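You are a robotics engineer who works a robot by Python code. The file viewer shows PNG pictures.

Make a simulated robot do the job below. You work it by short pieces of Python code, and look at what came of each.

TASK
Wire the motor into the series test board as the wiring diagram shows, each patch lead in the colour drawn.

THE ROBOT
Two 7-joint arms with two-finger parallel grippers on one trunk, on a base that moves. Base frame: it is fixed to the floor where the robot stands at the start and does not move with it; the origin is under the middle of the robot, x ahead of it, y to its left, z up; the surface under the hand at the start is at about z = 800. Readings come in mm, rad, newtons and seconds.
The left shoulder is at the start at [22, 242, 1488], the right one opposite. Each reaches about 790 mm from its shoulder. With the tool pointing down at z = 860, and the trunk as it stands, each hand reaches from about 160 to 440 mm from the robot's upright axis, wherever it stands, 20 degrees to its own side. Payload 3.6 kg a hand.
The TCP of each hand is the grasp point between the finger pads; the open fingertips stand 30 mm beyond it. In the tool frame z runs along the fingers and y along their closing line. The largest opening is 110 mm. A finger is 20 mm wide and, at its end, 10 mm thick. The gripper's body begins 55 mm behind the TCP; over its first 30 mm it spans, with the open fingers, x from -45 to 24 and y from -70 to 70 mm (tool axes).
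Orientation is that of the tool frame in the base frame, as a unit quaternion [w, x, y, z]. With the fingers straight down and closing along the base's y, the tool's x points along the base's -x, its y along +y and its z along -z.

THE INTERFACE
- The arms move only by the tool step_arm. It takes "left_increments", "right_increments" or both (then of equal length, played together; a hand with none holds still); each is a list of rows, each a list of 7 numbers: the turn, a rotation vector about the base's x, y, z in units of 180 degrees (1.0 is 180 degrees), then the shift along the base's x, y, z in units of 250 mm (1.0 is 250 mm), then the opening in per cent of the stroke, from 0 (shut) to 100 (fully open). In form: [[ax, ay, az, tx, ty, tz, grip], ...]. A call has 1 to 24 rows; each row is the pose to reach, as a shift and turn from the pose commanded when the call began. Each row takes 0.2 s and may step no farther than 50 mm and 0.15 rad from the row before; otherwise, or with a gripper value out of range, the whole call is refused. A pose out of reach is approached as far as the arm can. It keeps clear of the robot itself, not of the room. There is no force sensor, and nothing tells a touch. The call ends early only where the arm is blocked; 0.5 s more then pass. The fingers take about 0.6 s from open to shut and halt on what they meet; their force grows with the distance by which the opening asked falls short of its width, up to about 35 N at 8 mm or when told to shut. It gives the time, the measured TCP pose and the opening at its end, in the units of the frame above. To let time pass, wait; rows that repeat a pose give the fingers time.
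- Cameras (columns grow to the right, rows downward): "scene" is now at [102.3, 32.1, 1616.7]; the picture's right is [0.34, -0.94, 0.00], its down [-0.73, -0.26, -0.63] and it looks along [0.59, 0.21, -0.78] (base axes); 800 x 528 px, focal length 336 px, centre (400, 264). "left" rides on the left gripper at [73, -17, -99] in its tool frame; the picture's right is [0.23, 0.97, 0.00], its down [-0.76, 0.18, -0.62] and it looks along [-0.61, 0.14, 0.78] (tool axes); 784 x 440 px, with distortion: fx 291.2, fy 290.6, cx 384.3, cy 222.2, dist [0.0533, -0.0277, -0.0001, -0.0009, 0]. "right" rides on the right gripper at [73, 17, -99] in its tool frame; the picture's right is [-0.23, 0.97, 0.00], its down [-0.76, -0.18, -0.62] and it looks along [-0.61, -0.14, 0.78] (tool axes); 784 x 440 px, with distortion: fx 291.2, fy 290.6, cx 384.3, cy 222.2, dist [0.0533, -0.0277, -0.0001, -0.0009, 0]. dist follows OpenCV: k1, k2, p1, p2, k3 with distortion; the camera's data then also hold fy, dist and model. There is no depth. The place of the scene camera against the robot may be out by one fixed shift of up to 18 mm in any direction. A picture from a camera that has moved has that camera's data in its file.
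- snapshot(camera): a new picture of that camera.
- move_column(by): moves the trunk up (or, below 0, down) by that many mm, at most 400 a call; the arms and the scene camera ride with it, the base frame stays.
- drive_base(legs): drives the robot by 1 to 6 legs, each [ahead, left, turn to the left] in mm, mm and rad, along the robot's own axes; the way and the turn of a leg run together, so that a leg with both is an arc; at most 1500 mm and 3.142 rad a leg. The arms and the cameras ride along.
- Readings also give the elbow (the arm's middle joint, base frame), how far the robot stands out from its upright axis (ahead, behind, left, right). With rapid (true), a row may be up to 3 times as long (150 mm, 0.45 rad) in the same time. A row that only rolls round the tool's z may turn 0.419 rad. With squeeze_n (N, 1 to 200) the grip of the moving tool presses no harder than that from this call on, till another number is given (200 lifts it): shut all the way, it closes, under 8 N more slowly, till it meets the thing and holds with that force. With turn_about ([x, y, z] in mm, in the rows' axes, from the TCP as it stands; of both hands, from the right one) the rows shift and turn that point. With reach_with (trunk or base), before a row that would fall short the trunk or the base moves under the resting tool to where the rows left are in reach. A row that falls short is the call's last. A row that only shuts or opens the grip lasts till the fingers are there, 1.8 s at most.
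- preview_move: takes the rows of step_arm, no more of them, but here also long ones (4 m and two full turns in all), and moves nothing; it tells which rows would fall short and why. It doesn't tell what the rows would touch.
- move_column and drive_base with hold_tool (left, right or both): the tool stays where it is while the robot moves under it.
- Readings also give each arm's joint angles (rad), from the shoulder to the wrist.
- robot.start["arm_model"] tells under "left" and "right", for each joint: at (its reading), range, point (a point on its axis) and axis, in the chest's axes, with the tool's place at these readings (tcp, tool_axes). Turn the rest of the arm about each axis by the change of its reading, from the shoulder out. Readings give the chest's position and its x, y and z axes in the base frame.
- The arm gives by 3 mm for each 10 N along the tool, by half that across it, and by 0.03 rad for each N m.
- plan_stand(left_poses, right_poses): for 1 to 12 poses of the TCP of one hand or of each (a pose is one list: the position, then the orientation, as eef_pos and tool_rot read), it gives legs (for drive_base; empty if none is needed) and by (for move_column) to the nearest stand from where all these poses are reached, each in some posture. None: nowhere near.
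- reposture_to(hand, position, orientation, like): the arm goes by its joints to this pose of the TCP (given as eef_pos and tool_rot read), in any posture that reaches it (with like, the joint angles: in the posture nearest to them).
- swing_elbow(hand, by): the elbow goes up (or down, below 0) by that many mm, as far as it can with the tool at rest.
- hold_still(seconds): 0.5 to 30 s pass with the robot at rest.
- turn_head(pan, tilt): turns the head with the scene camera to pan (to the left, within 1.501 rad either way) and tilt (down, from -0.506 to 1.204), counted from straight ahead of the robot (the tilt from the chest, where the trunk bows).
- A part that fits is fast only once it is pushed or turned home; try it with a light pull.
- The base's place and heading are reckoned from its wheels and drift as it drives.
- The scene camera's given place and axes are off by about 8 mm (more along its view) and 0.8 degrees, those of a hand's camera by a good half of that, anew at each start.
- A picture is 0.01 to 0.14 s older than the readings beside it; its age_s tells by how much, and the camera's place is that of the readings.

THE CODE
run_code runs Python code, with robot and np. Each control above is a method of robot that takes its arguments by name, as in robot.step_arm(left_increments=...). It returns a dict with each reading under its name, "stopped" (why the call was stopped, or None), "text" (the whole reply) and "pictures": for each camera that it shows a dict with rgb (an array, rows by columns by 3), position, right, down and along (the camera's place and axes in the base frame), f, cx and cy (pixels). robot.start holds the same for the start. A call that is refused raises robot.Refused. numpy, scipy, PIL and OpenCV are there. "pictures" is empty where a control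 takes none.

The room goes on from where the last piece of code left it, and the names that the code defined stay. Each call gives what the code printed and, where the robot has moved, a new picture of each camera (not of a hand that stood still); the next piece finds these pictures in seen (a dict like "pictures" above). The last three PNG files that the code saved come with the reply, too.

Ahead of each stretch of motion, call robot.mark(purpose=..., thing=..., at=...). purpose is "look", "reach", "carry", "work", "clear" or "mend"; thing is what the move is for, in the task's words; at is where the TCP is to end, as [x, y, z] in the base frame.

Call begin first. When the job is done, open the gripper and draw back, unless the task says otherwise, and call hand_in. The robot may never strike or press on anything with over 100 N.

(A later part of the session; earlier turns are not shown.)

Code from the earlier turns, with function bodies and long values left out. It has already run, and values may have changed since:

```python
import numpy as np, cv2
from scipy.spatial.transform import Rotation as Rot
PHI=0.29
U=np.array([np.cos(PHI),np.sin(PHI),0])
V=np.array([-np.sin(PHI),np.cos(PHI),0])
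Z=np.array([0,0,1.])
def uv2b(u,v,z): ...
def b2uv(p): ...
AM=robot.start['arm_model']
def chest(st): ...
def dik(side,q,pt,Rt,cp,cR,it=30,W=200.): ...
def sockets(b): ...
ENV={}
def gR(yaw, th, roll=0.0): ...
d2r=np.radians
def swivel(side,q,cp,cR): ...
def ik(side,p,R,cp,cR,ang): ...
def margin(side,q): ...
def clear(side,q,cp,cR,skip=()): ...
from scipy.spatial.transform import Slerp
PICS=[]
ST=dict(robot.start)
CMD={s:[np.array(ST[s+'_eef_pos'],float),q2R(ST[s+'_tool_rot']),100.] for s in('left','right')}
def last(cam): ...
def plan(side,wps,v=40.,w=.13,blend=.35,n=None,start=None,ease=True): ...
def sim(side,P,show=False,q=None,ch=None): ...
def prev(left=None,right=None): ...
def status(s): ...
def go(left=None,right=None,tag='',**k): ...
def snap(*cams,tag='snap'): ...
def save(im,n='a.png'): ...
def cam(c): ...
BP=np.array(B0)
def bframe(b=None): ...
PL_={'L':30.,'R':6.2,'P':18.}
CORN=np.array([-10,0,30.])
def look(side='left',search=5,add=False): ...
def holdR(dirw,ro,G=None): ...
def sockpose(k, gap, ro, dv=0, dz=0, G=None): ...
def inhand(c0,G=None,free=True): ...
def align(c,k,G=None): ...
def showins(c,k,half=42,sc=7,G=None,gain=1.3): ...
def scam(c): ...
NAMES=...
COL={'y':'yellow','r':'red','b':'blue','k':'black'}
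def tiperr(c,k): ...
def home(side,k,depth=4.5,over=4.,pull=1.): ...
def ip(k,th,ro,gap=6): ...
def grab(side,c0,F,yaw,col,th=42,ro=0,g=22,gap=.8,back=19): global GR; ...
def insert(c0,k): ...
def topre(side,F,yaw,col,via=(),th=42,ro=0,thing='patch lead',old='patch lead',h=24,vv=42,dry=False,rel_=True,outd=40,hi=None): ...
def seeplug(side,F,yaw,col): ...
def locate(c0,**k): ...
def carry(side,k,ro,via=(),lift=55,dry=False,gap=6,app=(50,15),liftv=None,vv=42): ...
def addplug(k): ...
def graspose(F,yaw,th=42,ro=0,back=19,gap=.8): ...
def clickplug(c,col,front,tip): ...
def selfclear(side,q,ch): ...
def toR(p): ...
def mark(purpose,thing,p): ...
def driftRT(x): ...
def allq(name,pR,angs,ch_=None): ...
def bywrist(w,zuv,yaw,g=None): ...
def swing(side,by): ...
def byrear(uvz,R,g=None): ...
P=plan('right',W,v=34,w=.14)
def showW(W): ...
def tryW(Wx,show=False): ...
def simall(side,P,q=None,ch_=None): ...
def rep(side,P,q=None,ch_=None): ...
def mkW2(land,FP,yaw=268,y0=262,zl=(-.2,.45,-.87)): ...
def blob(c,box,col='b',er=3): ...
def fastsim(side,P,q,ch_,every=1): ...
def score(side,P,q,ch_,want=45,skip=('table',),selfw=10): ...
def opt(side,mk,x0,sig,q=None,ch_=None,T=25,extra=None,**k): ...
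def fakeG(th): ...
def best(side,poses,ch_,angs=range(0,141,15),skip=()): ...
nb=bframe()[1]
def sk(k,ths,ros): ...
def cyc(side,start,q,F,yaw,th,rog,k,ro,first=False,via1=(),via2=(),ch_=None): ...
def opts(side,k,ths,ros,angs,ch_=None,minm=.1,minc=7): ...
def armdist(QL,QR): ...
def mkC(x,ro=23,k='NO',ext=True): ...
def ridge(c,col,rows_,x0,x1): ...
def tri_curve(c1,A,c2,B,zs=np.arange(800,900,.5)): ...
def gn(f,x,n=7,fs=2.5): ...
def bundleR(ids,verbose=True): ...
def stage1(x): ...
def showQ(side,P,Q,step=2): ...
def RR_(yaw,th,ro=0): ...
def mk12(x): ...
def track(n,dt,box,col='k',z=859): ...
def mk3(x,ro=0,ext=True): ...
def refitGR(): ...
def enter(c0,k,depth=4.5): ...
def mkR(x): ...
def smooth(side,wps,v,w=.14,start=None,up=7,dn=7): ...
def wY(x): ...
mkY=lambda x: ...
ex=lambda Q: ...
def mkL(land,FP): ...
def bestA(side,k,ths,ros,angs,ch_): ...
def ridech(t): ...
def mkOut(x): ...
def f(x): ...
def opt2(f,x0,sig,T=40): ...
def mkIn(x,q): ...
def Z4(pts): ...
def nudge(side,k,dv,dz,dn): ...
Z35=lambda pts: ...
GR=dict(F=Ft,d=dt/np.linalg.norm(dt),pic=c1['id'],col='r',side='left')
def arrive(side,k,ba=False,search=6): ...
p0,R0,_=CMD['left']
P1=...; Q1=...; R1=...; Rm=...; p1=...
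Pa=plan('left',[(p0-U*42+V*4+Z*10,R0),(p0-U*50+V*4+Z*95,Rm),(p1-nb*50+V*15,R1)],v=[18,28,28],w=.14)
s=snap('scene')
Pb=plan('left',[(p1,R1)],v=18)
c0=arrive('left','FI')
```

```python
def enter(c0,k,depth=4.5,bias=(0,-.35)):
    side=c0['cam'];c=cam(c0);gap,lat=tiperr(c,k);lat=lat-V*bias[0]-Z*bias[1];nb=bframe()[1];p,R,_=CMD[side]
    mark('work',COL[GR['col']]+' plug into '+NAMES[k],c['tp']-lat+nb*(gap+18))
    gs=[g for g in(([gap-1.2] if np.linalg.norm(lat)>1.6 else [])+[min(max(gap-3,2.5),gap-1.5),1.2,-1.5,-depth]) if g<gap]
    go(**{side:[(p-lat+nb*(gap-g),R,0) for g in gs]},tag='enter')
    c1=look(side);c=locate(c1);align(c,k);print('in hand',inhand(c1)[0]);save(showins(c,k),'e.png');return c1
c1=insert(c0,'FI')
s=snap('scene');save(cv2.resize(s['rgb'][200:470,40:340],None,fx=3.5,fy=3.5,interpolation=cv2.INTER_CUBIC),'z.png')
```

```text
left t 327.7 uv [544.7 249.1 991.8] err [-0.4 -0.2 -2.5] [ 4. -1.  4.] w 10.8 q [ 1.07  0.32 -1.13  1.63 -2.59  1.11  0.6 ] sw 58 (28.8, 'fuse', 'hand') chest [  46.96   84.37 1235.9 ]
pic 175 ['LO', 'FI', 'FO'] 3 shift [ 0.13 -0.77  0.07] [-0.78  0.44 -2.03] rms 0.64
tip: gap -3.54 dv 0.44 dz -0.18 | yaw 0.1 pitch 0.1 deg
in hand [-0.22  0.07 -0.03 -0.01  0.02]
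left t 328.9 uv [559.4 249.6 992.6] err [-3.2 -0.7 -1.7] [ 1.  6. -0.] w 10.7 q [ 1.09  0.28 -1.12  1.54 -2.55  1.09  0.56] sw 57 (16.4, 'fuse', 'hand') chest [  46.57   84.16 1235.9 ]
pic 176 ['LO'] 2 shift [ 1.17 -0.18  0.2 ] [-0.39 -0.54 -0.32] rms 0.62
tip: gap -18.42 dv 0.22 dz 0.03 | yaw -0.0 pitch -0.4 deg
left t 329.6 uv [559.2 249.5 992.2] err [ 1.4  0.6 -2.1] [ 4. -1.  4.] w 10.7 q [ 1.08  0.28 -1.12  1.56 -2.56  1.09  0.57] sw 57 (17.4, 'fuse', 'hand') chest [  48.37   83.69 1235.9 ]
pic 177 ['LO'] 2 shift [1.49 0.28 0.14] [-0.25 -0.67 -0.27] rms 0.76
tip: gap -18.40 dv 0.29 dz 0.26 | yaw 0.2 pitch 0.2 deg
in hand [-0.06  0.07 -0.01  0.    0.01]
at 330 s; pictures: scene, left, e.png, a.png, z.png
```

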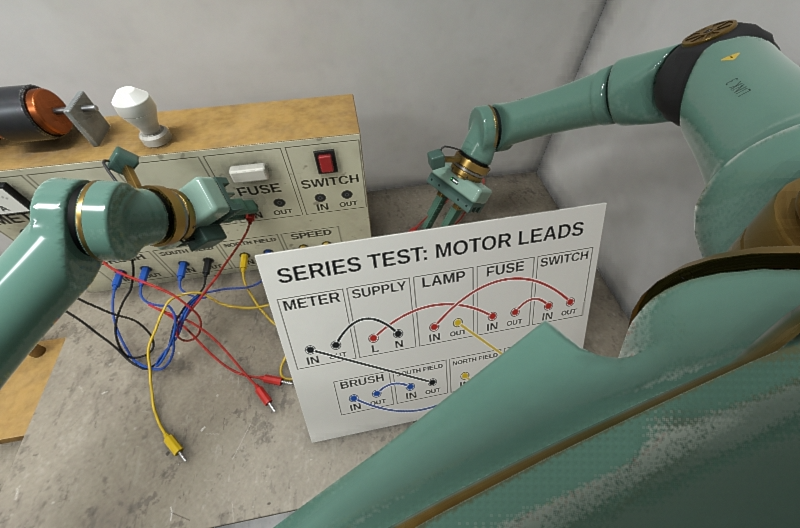

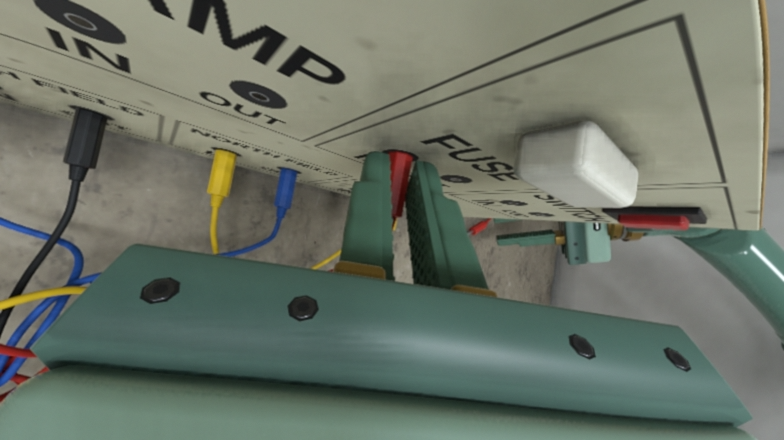

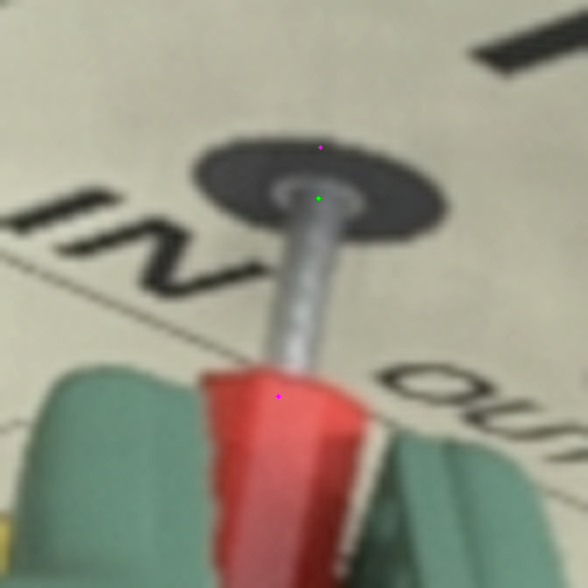

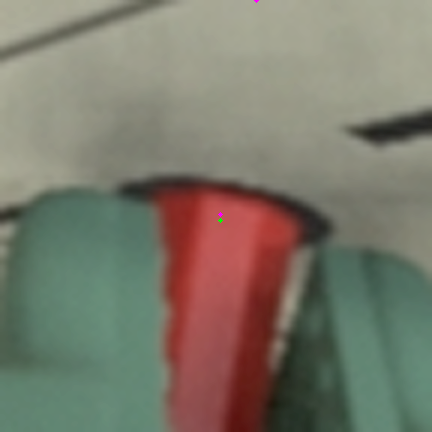

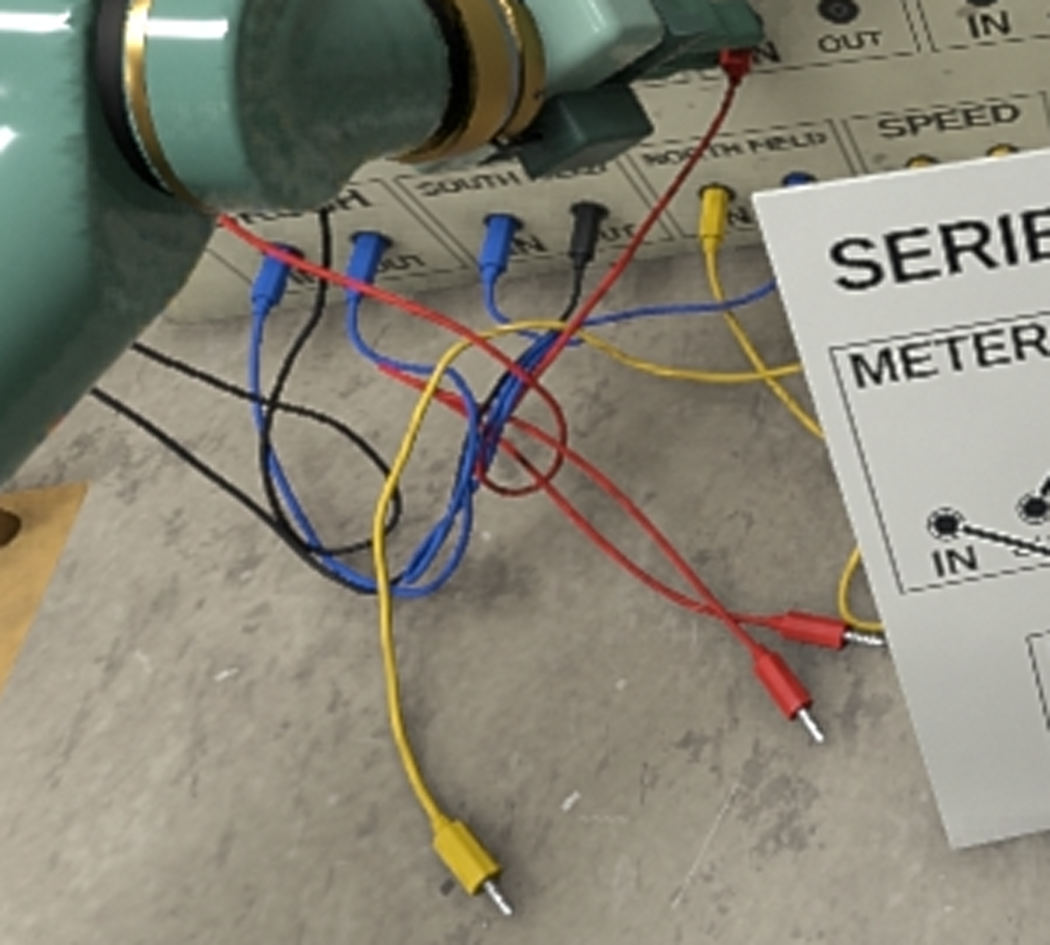

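```python
import inspect
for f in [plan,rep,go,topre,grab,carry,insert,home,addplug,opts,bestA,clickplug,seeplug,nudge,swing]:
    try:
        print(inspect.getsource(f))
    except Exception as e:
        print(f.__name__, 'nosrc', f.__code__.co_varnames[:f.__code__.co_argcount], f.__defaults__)
status()
```

```text
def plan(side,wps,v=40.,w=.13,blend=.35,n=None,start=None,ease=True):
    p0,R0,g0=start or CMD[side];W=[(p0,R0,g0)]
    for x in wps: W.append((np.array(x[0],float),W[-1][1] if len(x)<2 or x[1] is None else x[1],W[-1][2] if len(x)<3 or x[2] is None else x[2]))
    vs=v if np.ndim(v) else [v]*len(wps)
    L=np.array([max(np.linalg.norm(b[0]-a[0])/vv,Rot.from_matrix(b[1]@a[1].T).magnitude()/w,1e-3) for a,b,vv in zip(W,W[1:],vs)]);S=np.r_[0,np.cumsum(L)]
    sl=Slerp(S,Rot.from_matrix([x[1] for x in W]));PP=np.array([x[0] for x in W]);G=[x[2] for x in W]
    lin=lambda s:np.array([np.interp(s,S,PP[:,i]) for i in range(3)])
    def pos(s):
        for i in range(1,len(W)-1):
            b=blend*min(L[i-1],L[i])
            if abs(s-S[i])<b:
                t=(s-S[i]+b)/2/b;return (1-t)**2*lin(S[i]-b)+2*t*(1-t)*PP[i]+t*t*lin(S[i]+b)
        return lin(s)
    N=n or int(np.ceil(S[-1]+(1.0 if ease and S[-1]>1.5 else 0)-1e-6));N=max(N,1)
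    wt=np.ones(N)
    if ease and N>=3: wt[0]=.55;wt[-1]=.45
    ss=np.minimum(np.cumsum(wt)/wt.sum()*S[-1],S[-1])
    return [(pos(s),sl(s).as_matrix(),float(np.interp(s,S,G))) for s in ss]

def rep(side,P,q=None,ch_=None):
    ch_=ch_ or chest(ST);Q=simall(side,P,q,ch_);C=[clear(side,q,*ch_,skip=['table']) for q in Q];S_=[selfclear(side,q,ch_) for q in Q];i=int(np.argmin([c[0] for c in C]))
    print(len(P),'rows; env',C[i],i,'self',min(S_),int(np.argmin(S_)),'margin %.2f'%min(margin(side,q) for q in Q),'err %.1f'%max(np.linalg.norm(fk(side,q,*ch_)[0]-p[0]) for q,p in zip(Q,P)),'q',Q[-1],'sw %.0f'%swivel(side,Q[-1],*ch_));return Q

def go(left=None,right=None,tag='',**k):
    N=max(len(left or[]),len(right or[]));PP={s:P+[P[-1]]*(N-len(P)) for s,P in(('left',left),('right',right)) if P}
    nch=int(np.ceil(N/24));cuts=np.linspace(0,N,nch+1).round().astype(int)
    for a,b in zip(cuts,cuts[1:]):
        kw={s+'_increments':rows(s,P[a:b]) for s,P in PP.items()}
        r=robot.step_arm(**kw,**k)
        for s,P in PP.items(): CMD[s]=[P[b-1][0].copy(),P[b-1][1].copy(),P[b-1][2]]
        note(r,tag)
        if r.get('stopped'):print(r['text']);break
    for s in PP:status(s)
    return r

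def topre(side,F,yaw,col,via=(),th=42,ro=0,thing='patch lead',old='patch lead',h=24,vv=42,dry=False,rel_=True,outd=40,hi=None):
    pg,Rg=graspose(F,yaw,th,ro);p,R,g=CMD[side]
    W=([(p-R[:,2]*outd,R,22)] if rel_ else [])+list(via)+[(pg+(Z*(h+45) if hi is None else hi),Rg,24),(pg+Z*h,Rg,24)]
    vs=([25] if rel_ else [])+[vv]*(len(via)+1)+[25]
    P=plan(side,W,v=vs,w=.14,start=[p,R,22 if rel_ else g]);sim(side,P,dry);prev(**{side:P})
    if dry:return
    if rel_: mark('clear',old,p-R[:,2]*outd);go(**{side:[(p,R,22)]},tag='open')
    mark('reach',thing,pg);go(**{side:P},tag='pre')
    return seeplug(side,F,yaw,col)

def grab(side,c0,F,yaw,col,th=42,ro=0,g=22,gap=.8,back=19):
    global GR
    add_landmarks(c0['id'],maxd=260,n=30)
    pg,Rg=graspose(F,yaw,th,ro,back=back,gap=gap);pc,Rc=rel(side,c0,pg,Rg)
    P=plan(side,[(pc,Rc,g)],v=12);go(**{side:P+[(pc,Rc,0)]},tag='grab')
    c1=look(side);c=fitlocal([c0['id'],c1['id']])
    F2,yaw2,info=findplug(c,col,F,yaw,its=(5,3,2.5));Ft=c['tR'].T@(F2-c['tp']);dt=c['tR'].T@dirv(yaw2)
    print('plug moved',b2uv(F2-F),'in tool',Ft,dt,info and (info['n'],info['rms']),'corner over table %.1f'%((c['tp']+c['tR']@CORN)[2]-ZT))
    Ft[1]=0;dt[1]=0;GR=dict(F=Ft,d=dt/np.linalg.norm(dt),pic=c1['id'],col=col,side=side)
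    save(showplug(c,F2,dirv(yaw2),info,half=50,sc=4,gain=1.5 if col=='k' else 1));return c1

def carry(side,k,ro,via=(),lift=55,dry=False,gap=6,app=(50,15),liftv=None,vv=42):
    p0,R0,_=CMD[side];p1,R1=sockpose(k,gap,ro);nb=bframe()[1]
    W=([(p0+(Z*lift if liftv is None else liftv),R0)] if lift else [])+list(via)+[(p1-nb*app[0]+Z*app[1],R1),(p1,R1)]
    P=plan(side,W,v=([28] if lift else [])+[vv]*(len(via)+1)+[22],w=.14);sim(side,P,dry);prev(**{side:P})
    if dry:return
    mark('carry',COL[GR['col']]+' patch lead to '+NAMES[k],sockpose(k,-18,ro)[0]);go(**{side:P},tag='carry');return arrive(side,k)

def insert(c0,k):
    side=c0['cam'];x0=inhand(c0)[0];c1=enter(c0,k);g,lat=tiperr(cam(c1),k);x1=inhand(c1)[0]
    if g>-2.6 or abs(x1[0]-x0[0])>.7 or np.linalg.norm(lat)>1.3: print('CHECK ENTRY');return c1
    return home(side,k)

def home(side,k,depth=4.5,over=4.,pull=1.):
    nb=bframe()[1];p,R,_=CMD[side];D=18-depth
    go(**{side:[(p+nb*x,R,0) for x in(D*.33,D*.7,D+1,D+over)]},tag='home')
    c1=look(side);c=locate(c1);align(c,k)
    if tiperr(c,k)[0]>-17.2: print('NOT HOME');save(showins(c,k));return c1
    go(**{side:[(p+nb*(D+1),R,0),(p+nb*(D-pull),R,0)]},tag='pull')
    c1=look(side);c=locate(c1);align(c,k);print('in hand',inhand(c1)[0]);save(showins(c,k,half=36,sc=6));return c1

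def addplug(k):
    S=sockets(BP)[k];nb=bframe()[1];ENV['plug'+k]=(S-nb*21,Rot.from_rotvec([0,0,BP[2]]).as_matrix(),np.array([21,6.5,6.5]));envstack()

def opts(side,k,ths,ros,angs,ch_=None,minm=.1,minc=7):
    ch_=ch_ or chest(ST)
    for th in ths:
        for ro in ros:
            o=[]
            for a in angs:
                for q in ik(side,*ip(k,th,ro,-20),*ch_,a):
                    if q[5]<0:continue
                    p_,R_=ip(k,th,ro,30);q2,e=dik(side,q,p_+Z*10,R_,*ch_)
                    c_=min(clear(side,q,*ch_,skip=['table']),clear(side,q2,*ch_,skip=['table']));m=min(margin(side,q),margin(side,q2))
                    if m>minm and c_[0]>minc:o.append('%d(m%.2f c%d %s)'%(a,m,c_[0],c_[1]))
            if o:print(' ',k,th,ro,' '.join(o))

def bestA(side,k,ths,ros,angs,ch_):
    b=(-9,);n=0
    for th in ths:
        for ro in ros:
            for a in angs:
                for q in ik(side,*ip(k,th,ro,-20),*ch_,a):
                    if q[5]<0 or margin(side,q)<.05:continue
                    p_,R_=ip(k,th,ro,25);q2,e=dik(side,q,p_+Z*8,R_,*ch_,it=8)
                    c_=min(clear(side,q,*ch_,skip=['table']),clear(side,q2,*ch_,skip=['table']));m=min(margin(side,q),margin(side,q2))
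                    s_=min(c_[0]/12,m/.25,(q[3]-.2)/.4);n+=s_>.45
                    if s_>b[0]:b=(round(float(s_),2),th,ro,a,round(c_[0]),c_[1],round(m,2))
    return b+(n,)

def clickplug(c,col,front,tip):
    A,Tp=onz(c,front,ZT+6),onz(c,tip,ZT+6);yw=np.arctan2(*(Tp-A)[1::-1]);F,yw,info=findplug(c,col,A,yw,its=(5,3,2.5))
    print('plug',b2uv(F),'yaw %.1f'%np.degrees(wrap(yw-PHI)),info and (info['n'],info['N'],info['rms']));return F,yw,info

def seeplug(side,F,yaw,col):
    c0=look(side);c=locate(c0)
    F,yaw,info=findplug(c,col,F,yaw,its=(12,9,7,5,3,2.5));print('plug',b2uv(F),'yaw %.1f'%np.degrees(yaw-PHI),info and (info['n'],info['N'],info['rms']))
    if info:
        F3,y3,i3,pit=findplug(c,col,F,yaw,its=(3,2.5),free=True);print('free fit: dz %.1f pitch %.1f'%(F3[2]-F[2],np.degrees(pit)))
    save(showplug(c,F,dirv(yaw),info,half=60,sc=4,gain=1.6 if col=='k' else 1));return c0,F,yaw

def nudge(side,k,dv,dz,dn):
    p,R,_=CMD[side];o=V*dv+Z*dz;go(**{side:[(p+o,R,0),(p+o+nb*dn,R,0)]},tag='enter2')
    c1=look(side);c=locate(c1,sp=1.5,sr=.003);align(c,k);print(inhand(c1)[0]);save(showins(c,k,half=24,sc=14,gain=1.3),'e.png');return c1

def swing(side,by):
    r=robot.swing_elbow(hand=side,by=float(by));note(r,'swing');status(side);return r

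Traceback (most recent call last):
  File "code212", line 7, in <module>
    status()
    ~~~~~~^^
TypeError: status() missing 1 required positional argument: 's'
at 330 s; pictures: none, as the robot has not moved
```

```python
status('left');status('right')
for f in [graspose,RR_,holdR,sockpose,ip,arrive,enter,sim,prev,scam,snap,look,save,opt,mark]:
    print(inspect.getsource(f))
s0=snap('scene')
print(type(s0), s0.keys() if hasattr(s0,'keys') else None)
from PIL import Image
im=Image.fromarray(s0['rgb']).resize((1600,1056),Image.LANCZOS); im.save('a.png')
```

```text
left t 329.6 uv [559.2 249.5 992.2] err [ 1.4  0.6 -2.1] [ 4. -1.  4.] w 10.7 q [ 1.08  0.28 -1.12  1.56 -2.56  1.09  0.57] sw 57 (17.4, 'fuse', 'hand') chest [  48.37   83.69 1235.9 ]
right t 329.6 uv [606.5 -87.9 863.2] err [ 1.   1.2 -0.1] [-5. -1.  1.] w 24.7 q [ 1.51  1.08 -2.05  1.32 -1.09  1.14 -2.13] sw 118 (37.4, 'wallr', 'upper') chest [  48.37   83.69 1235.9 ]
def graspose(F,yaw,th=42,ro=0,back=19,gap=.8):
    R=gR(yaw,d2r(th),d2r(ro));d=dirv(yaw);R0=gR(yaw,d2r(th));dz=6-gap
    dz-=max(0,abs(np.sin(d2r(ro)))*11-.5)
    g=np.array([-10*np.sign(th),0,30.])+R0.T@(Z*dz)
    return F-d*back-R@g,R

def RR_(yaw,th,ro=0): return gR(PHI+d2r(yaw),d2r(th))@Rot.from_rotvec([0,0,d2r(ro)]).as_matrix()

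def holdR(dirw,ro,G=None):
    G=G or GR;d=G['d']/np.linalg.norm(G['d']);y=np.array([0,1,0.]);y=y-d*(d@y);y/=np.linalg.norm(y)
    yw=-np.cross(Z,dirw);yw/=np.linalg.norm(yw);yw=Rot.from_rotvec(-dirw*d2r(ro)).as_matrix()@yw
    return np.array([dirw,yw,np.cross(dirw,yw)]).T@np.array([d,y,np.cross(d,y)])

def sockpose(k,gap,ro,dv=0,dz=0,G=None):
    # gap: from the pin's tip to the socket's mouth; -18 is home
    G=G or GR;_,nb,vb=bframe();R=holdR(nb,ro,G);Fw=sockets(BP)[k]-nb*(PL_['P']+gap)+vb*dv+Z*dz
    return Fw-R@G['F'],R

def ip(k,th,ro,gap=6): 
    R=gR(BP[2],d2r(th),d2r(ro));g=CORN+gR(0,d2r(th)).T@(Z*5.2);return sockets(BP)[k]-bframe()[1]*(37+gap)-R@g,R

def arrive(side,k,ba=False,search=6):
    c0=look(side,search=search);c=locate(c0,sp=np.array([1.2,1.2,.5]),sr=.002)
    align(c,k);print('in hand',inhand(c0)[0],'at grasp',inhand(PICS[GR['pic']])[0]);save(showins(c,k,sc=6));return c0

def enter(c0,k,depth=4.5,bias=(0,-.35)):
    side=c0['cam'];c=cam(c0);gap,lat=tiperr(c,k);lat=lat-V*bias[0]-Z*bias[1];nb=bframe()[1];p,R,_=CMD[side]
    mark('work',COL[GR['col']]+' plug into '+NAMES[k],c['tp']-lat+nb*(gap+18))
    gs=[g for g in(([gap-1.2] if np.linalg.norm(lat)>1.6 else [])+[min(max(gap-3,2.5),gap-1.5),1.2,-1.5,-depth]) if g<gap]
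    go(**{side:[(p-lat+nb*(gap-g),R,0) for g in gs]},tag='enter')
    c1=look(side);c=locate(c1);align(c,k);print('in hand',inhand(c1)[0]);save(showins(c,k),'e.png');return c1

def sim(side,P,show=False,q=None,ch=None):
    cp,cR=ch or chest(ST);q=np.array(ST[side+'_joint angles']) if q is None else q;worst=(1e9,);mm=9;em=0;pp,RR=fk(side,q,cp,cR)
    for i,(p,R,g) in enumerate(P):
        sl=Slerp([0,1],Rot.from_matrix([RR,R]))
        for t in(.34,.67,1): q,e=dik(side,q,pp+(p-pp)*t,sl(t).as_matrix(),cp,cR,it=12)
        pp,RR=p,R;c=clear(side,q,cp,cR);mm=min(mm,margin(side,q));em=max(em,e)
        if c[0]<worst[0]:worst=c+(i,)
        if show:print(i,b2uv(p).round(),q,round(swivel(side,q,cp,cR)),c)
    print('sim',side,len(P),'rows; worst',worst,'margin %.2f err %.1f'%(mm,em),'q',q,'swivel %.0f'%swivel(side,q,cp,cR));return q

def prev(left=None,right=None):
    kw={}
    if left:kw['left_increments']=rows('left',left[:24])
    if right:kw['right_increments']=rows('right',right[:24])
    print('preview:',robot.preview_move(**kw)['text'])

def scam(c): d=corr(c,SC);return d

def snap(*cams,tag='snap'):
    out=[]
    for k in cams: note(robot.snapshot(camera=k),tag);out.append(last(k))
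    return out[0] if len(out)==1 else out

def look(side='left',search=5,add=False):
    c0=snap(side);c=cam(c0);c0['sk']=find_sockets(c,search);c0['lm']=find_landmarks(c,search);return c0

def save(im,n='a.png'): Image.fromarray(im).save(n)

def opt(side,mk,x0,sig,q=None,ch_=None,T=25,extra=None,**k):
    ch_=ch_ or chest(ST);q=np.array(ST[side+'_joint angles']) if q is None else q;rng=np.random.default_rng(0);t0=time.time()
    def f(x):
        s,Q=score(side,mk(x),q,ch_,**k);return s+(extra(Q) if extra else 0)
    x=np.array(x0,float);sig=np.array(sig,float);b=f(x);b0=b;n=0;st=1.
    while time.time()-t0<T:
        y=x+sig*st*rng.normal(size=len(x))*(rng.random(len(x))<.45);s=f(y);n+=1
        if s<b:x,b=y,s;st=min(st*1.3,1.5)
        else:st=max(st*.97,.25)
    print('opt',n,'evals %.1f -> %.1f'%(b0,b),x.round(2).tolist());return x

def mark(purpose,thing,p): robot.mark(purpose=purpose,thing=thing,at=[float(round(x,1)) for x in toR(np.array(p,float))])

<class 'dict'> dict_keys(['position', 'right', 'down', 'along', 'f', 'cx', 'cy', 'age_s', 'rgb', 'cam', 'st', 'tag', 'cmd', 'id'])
at 330 s; pictures: a.png
```

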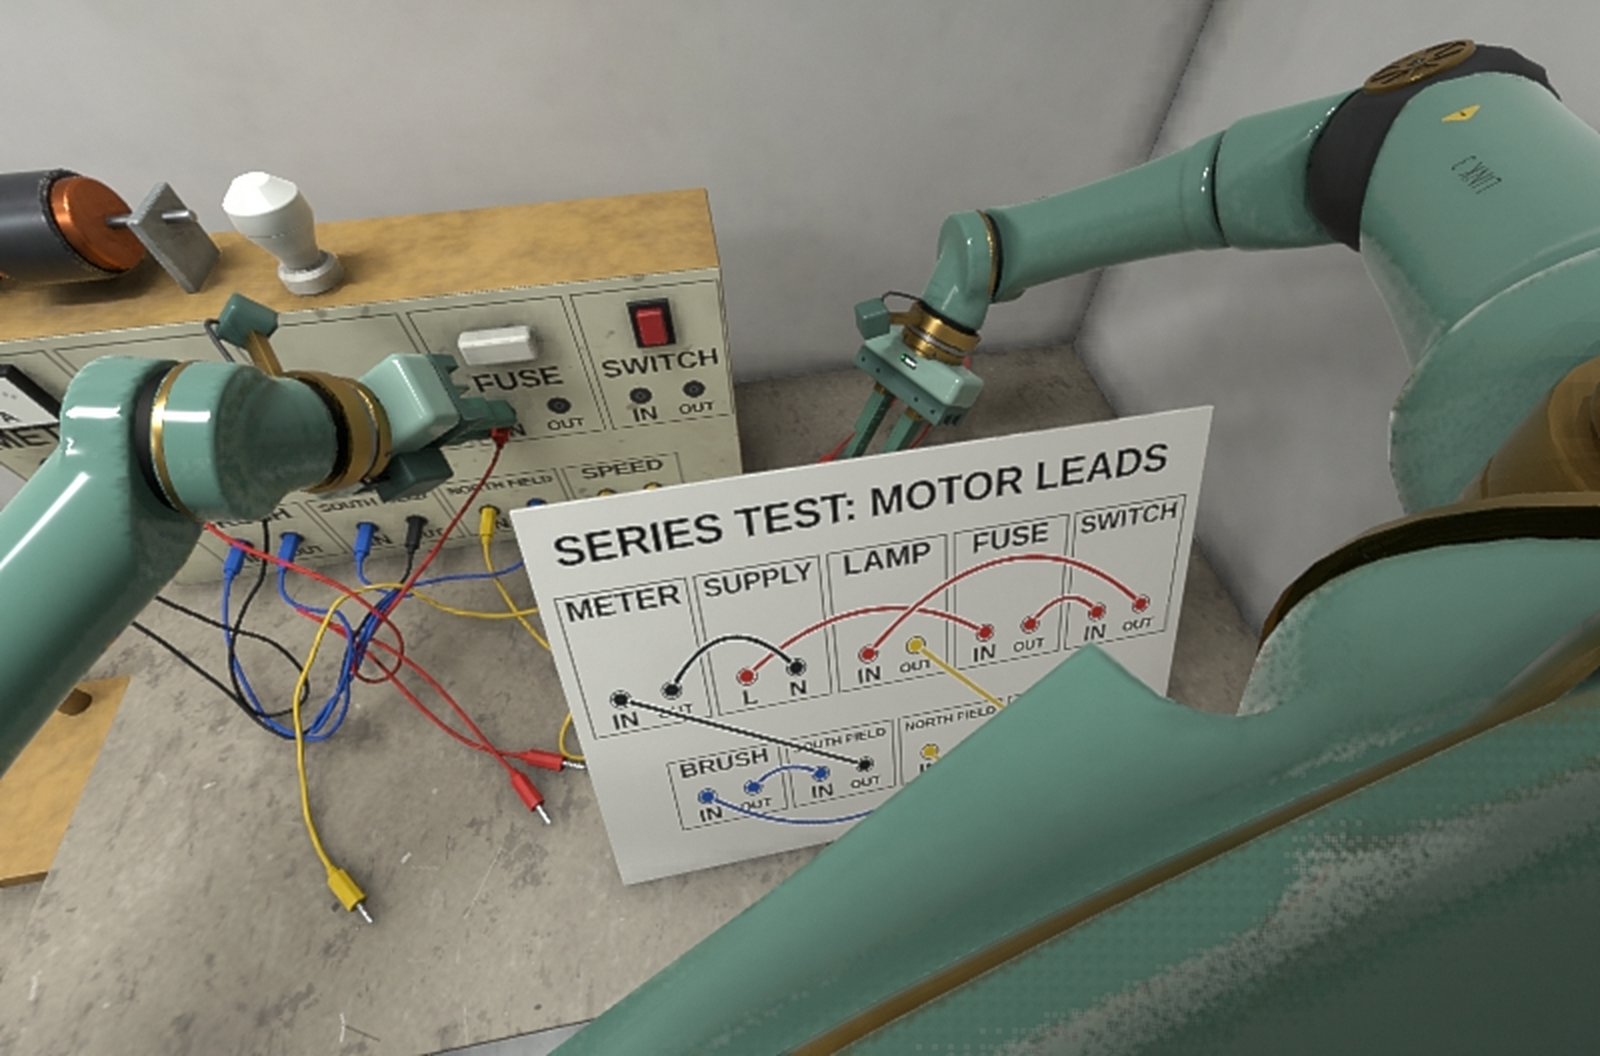

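```python
c=scam(s0)
addplug('FI')
FY,yY,_=clickplug(c,'y',(177,450.5),(185,460))
FRa,yRa,_=clickplug(c,'r',(281,381),(291,383))
FRb,yRb,_=clickplug(c,'r',(269,402),(275,411))
Image.fromarray(s0['rgb'][230:470,60:320]).resize((260*5,240*5),Image.BICUBIC).save('a.png')
l0=snap('left');save(l0['rgb'],'b.png')
print(CORN,PL_,ENV.keys())
```

```text
plug [275.81 373.23 805.85] yaw -137.4 (32, 33, 0.71)
plug [352.49 231.4  805.85] yaw -110.1 (31, 32, 0.56)
plug [323.73 248.96 805.85] yaw -144.9 (32, 32, 0.59)
[-10.   0.  30.] {'L': 29.9, 'R': 6.2, 'P': 18.0} dict_keys(['board', 'fuse', 'switch', 'button', 'meter', 'lamp', 'motor', 'card', 'cardbase', 'strut1', 'strut1b', 'strut2', 'strut2b', 'wallb', 'wallr', 'jig', 'jigpins', 'thandle', 'pump', 'ring', 'table', 'plugNI', 'plugPO', 'plugSI', 'plugBO', 'plugSO', 'plugBI', 'plugNO', 'plugMI', 'plugN', 'plugMO', 'plugPI', 'plugL', 'plugFI'])
at 330 s; pictures: a.png, b.png
```

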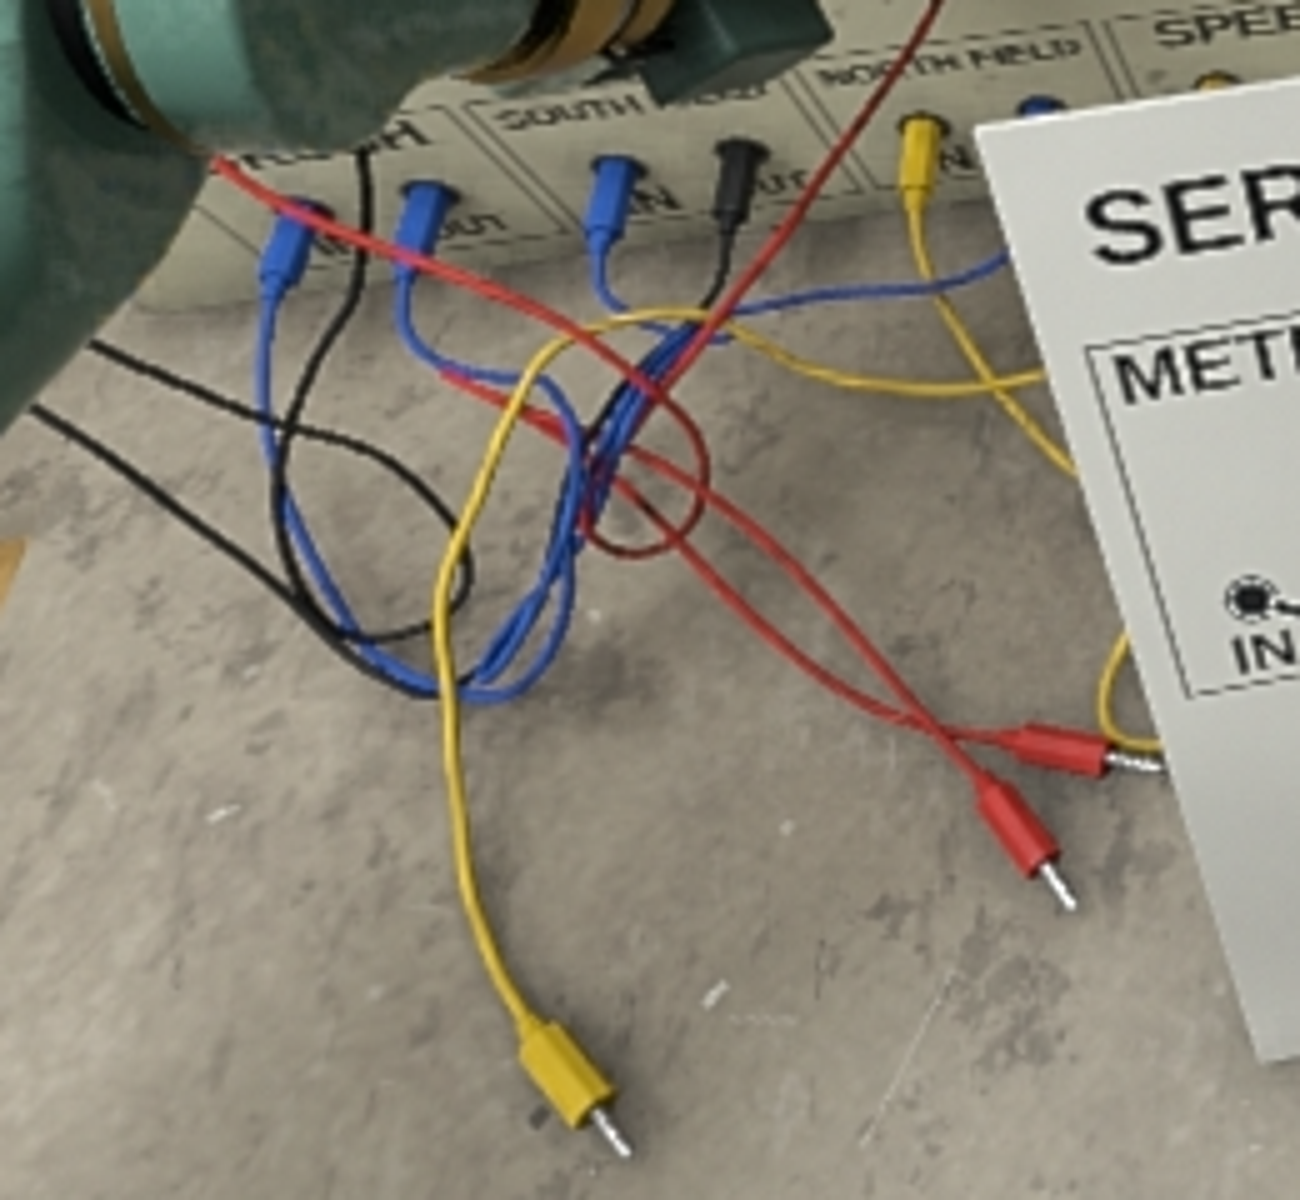

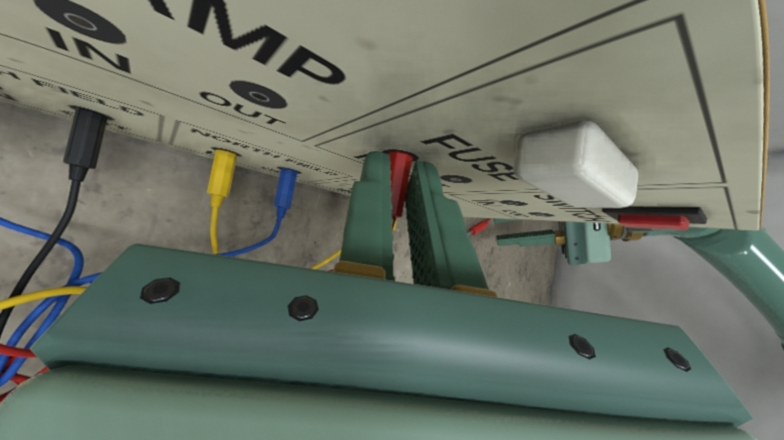

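```python
ch=chest(ST)
print({k:b2uv(v).round() for k,v in sockets(BP).items()})
def allq2(side,name,pR,angs,ch_=None):
    ch_=ch_ or chest(ST);print(name)
    for a in angs:
        for q in ik(side,*pR,*ch_,a):
            if q[5]>0:print('   ',a,q,'m%.2f'%margin(side,q),clear(side,q,*ch_,skip=['table']),'self %.0f'%selfclear(side,q,ch_))
allq2('left','Y2a',graspose(FY,yY,42),range(20,131,15))
allq2('left','Ra 33',graspose(FRa,yRa,33),range(20,131,15))
allq2('left','Rb 33',graspose(FRb,yRb,33),range(20,131,15))
opts('left','LO',[33,42],[0,10,20,30],range(30,121,10))
opts('left','LI',[33,42],[-10,0,10,20],range(30,121,10))
opts('left','WO',[28,33],[0,15,30],range(30,121,10))
print(np.array(AM['left']['range']).T)
```

```text
{'MI': array([586., 566., 970.]), 'MO': array([587., 522., 970.]), 'L': array([588., 456., 970.]), 'N': array([588., 412., 970.]), 'LI': array([589., 346., 970.]), 'LO': array([590., 302., 970.]), 'FI': array([590., 236., 970.]), 'FO': array([591., 192., 970.]), 'WI': array([592., 126., 970.]), 'WO': array([592.,  82., 970.]), 'BI': array([587., 511., 850.]), 'BO': array([587., 467., 850.]), 'SI': array([588., 401., 850.]), 'SO': array([589., 357., 850.]), 'NI': array([590., 291., 850.]), 'NO': array([590., 247., 850.]), 'PI': array([591., 181., 850.]), 'PO': array([592., 137., 850.])}
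Y2a
    50 [ 0.76  0.42 -0.81  1.23 -2.99  2.67  2.91] m-0.13 (93.8, 'plugL', 'wrist') self 163
    65 [ 0.89  0.51 -1.08  1.23 -2.52  2.34 -3.09] m-0.09 (93.9, 'plugL', 'wrist') self 185
    80 [ 1.05  0.55 -1.38  1.23 -2.15  2.09 -2.93] m0.07 (93.9, 'plugL', 'wrist') self 201
    95 [ 1.22  0.56 -1.69  1.23 -1.82  1.87 -2.86] m0.15 (93.9, 'plugL', 'wrist') self 211
    110 [ 1.38  0.52 -1.99  1.23 -1.52  1.68 -2.84] m0.16 (94.0, 'plugL', 'wrist') self 214
    125 [ 1.52  0.44 -2.27  1.23 -1.22  1.52 -2.87] m0.13 (94.0, 'plugL', 'wrist') self 212
Ra 33
    20 [ 0.54  0.1  -0.56  1.46  3.12  2.4  -2.59] m-0.26 (31.4, 'card', 'hand') self 70
    35 [ 0.64  0.23 -0.78  1.46 -2.78  2.14 -2.32] m0.09 (31.3, 'card', 'hand') self 103
    50 [ 0.78  0.33 -1.02  1.46 -2.45  1.89 -2.12] m0.41 (31.3, 'card', 'hand') self 134
    65 [ 0.94  0.4  -1.28  1.46 -2.15  1.65 -1.98] m0.71 (31.3, 'card', 'hand') self 159
    80 [ 1.12  0.43 -1.55  1.46 -1.87  1.42 -1.89] m0.83 (31.4, 'card', 'hand') self 177
    95 [ 1.3   0.41 -1.83  1.46 -1.59  1.2  -1.85] m0.74 (31.4, 'card', 'hand') self 186
    110 [ 1.47  0.34 -2.09  1.46 -1.28  1.   -1.89] m0.47 (31.4, 'card', 'hand') self 189
    125 [ 1.61  0.24 -2.33  1.46 -0.92  0.84 -2.  ] m0.23 (31.4, 'card', 'hand') self 184
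Rb 33
    35 [ 0.73  0.13 -0.85  1.3   3.08  2.63  3.09] m-0.21 (29.8, 'card', 'hand') self 102
    50 [ 0.86  0.21 -1.08  1.3  -2.75  2.32 -2.89] m0.11 (29.8, 'card', 'hand') self 128
    65 [ 1.    0.27 -1.33  1.3  -2.38  2.06 -2.69] m0.31 (29.8, 'card', 'hand') self 149
    80 [ 1.16  0.29 -1.59  1.3  -2.05  1.83 -2.57] m0.43 (29.8, 'card', 'hand') self 165
    95 [ 1.32  0.26 -1.84  1.3  -1.75  1.61 -2.51] m0.49 (29.8, 'card', 'hand') self 174
    110 [ 1.46  0.2  -2.09  1.3  -1.45  1.42 -2.5 ] m0.48 (29.8, 'card', 'hand') self 177
    125 [ 1.59  0.11 -2.32  1.3  -1.14  1.26 -2.55] m0.24 (29.9, 'card', 'hand') self 175
  LO 42 0 100(m0.16 c19 lamp) 110(m0.22 c19 lamp) 120(m0.26 c19 lamp)
  LO 42 10 80(m0.17 c19 lamp) 90(m0.24 c19 lamp) 100(m0.28 c19 lamp) 110(m0.32 c19 lamp) 120(m0.32 c19 lamp)
  LO 42 20 50(m0.11 c22 lamp) 60(m0.20 c22 lamp) 70(m0.28 c22 lamp) 80(m0.34 c22 lamp) 90(m0.39 c22 lamp) 100(m0.42 c22 lamp) 110(m0.42 c22 lamp) 120(m0.39 c22 lamp)
  LO 42 30 30(m0.10 c20 board) 40(m0.21 c20 board) 50(m0.31 c20 board) 60(m0.40 c20 board) 70(m0.48 c20 board) 80(m0.54 c20 board) 90(m0.58 c20 board) 100(m0.60 c20 board) 110(m0.55 c20 board) 120(m0.38 c20 board)
  LI 42 -10 110(m0.15 c19 lamp) 120(m0.21 c19 lamp)
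  LI 42 0 90(m0.16 c20 lamp) 100(m0.22 c20 lamp) 110(m0.27 c20 lamp) 120(m0.30 c20 lamp)
  LI 42 10 60(m0.10 c23 motor) 70(m0.19 c23 motor) 80(m0.27 c23 motor) 90(m0.33 c23 motor) 100(m0.38 c23 motor) 110(m0.41 c23 motor) 120(m0.39 c23 motor)
  LI 42 20 40(m0.10 c22 motor) 50(m0.21 c22 motor) 60(m0.31 c22 motor) 70(m0.40 c22 motor) 80(m0.47 c22 motor) 90(m0.53 c22 motor) 100(m0.57 c22 motor) 110(m0.54 c22 motor) 120(m0.38 c22 motor)
  WO 33 15 80(m0.22 c10 switch) 90(m0.24 c9 switch) 100(m0.22 c9 switch) 110(m0.19 c9 switch) 120(m0.15 c9 switch)
[[-1.15 -0.4  -2.57  0.03 -2.86 -2.86 -3.  ]
 [ 2.97  2.57  2.57  2.51  2.86  2.86  3.  ]]
at 330 s; pictures: none, as the robot has not moved
```

```python
p,R,_=CMD['left']
pg,Rg=graspose(FY,yY,42,0)
def mkY(x,end=24):
    W=[(p-R[:,2]*42,R,22),(uv2b(np.array(x[:3])),gR(PHI+d2r(x[3]),d2r(x[4]),d2r(x[5])),24),(pg+Z*75+U*15,gR(yY+d2r(4),d2r(42)),24),(pg+Z*end,Rg,24)]
    return plan('left',W,v=[25,42,42,25],w=.14,start=[p,R,22])
for x in ([420,330,1000,-70,42,15],[400,340,990,-70,35,25],[400,330,1000,-70,45,0]):
    P=mkY(x);Q=rep('left',P);print([round(swivel('left',q,*ch)) for q in Q])
prev(left=P)
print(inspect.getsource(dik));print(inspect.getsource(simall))
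```

```text
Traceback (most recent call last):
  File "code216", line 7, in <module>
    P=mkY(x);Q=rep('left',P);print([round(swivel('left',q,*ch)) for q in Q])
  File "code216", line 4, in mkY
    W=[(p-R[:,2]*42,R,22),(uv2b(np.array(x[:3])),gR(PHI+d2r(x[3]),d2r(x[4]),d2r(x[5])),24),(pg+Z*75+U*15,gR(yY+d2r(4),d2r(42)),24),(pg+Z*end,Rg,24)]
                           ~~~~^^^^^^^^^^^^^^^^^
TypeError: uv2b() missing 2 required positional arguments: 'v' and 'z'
at 330 s; pictures: none, as the robot has not moved
```

```python
def mkY(x,end=24):
    W=[(p-R[:,2]*42,R,22),(uv2b(*x[:3]),gR(PHI+d2r(x[3]),d2r(x[4]),d2r(x[5])),24),(pg+Z*75+U*15,gR(yY+d2r(4),d2r(42)),24),(pg+Z*end,Rg,24)]
    return plan('left',W,v=[25,42,42,25],w=.14,start=[p,R,22])
for x in ([420,330,1000,-70,42,15],[400,340,990,-70,35,25],[400,330,1000,-70,45,0]):
    P=mkY(x);Q=rep('left',P);print([round(swivel('left',q,*ch)) for q in Q])
prev(left=P)
```

```text
22 rows; env (17.8, 'fuse', 'hand') 0 self 165 0 margin 0.18 err 0.0 q [ 1.27  0.59 -1.7   1.3  -1.8   1.88 -2.82] sw 96
[58, 59, 61, 63, 64, 66, 67, 69, 70, 72, 74, 76, 78, 80, 83, 85, 88, 90, 93, 94, 95, 96]
23 rows; env (17.8, 'fuse', 'hand') 0 self 165 0 margin 0.18 err 0.0 q [ 1.27  0.59 -1.7   1.3  -1.8   1.88 -2.82] sw 96
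[58, 59, 61, 63, 64, 66, 68, 69, 71, 74, 76, 79, 80, 82, 84, 86, 88, 89, 91, 93, 94, 95, 96]
23 rows; env (17.8, 'fuse', 'hand') 0 self 165 0 margin 0.18 err 0.0 q [ 1.28  0.59 -1.73  1.3  -1.78  1.87 -2.82] sw 97
[58, 59, 61, 63, 65, 66, 68, 70, 71, 73, 74, 75, 77, 78, 80, 83, 85, 88, 91, 94, 95, 96, 97]
preview: every row is in reach
at 330 s; pictures: scene
```

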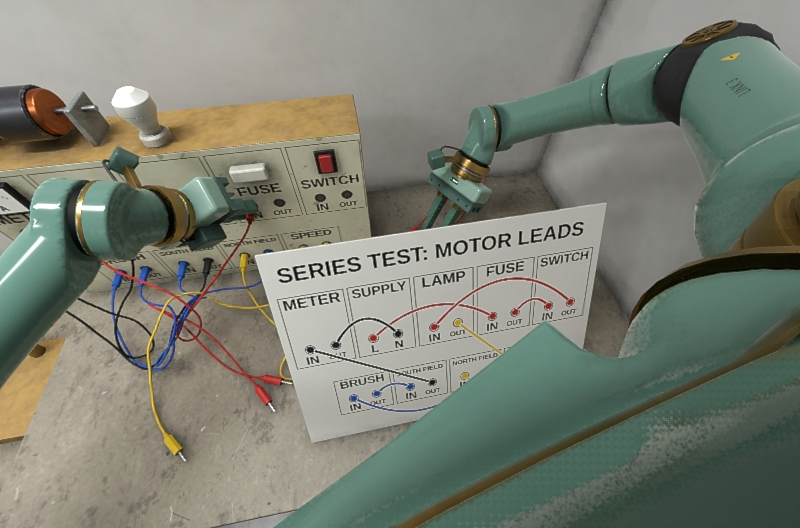

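```python
P=mkY([420,340,1000,-70,42,10])
Q=rep('left',P)
# where does the crossing fall in the hand camera along the path
Cp=np.array([73,-17,-99.]);Cr=np.array([.23,.97,0]);Cd=np.array([-.76,.18,-.62]);Ca=np.array([-.61,.14,.78])
X=uv2b(455,365,875)
for i,(pp,RR,g) in enumerate(P):
    t=RR.T@(X-pp)-Cp;print(i,b2uv(pp).round(),(384+291*t@Cr/(t@Ca)).round(),(222+291*t@Cd/(t@Ca)).round(),np.linalg.norm(t).round())
```

```text
22 rows; env (17.8, 'fuse', 'hand') 0 self 165 0 margin 0.18 err 0.0 q [ 1.27  0.59 -1.71  1.3  -1.79  1.88 -2.82] sw 96
0 [ 549.  254. 1003.] 37.0 338.0 243.0
1 [ 533.  263. 1018.] 75.0 300.0 251.0
2 [ 520.  272. 1020.] 122.0 299.0 252.0
3 [ 508.  280. 1017.] 163.0 300.0 251.0
4 [ 495.  288. 1015.] 196.0 296.0 250.0
5 [ 483.  297. 1013.] 224.0 289.0 248.0
6 [ 471.  305. 1010.] 245.0 279.0 247.0
7 [ 459.  313. 1008.] 262.0 267.0 246.0
8 [ 447.  321. 1005.] 273.0 254.0 244.0
9 [ 435.  329. 1001.] 279.0 242.0 242.0
10 [423. 337. 995.] 280.0 229.0 237.0
11 [410. 344. 988.] 274.0 222.0 231.0
12 [397. 352. 979.] 262.0 218.0 224.0
13 [384. 359. 968.] 244.0 217.0 216.0
14 [371. 365. 956.] 221.0 221.0 208.0
15 [358. 372. 944.] 194.0 231.0 202.0
16 [345. 379. 932.] 163.0 250.0 198.0
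17 [331. 386. 920.] 128.0 278.0 195.0
18 [319. 392. 908.] 92.0 319.0 194.0
19 [309. 395. 888.] 35.0 363.0 186.0
20 [302. 395. 864.] -60.0 425.0 175.0
21 [299. 395. 854.] -121.0 466.0 171.0
at 330 s; pictures: none, as the robot has not moved
```

```python
mark('clear','red patch lead',p-R[:,2]*42);go(left=[(p,R,22)],tag='open')
go(left=P[:2],tag='retreat') if False else None
mark('reach','yellow patch lead',pg);go(left=P[:10],tag='way')
l1=look('left');s1=last('scene')
Image.fromarray(l1['rgb'][60:400,60:520]).resize((460*3,340*3),Image.BICUBIC).save('a.png')
```

```text
left t 330.1 uv [557.  249.1 992.4] err [-0.6 -0.5 -1.9] [ 2. -2.  3.] w 24.0 q [ 1.08  0.29 -1.12  1.57 -2.57  1.09  0.57] sw 57 (17.4, 'plugFI', 'hand') chest [  46.28   83.16 1235.6 ]
left t 332.7 uv [434.8 327.3 999.7] err [ 0.3 -1.9 -1.3] [-3.  1. -1.] w 25.9 q [ 1.21  0.65 -1.21  1.61 -1.69  1.37 -1.05] sw 72 (95.4, 'button', 'hand') chest [  46.48   83.16 1235.6 ]
at 333 s; pictures: scene, left, a.png
```

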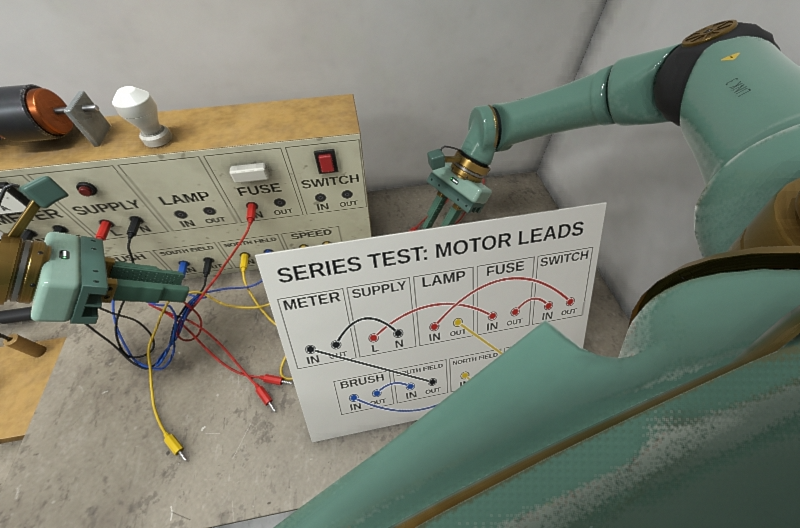

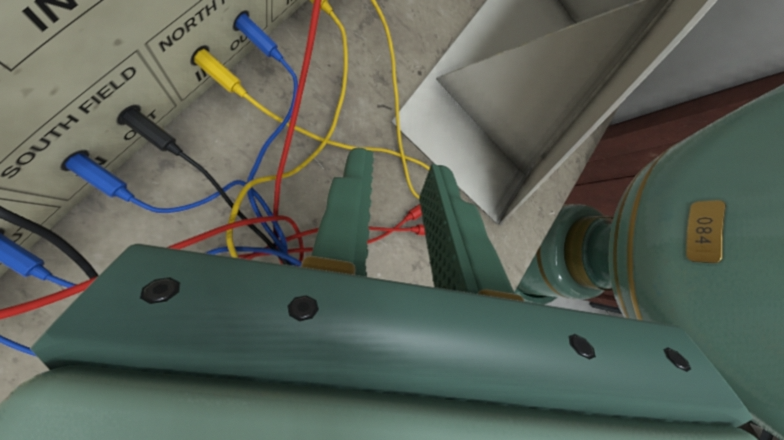

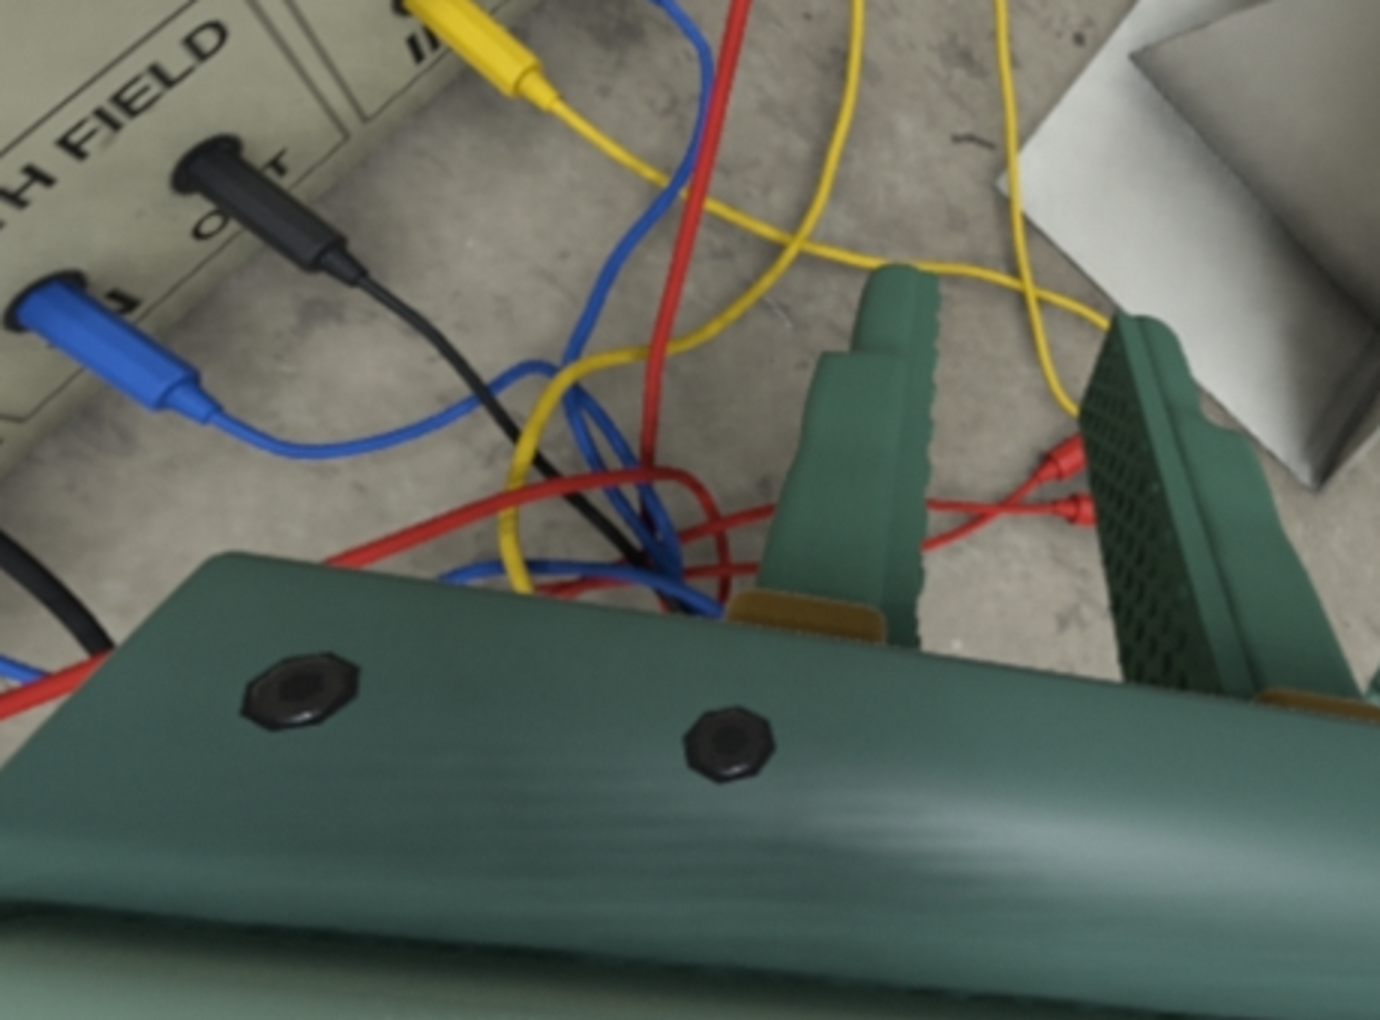

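```python
P2=P[10:];Q=rep('left',P2);prev(left=P2)
go(left=P2,tag='pre')
c0,F,yaw=seeplug('left',FY,yY,'y')
```

```text
12 rows; env (94.9, 'plugL', 'wrist') 10 self 216 11 margin 0.18 err 0.0 q [ 1.28  0.59 -1.71  1.29 -1.79  1.88 -2.82] sw 96
preview: every row is in reach
left t 335.6 uv [298.9 394.4 853.1] err [-0.1 -0.3 -0.5] [-1.  5. -1.] w 25.9 q [ 1.28  0.59 -1.72  1.3  -1.78  1.88 -2.81] sw 96 (65.5, 'table', 'hand') chest [  46.38   83.06 1235.6 ]
pic 182 [] 13 shift [-0.01 -0.04 -0.56] [-0.22  0.41 -0.48] rms 0.64
plug [275.94 366.61 805.85] yaw -137.3 (38, 72, 0.3)
free fit: dz -4.5 pitch -3.7
at 336 s; pictures: scene, left, a.png
```

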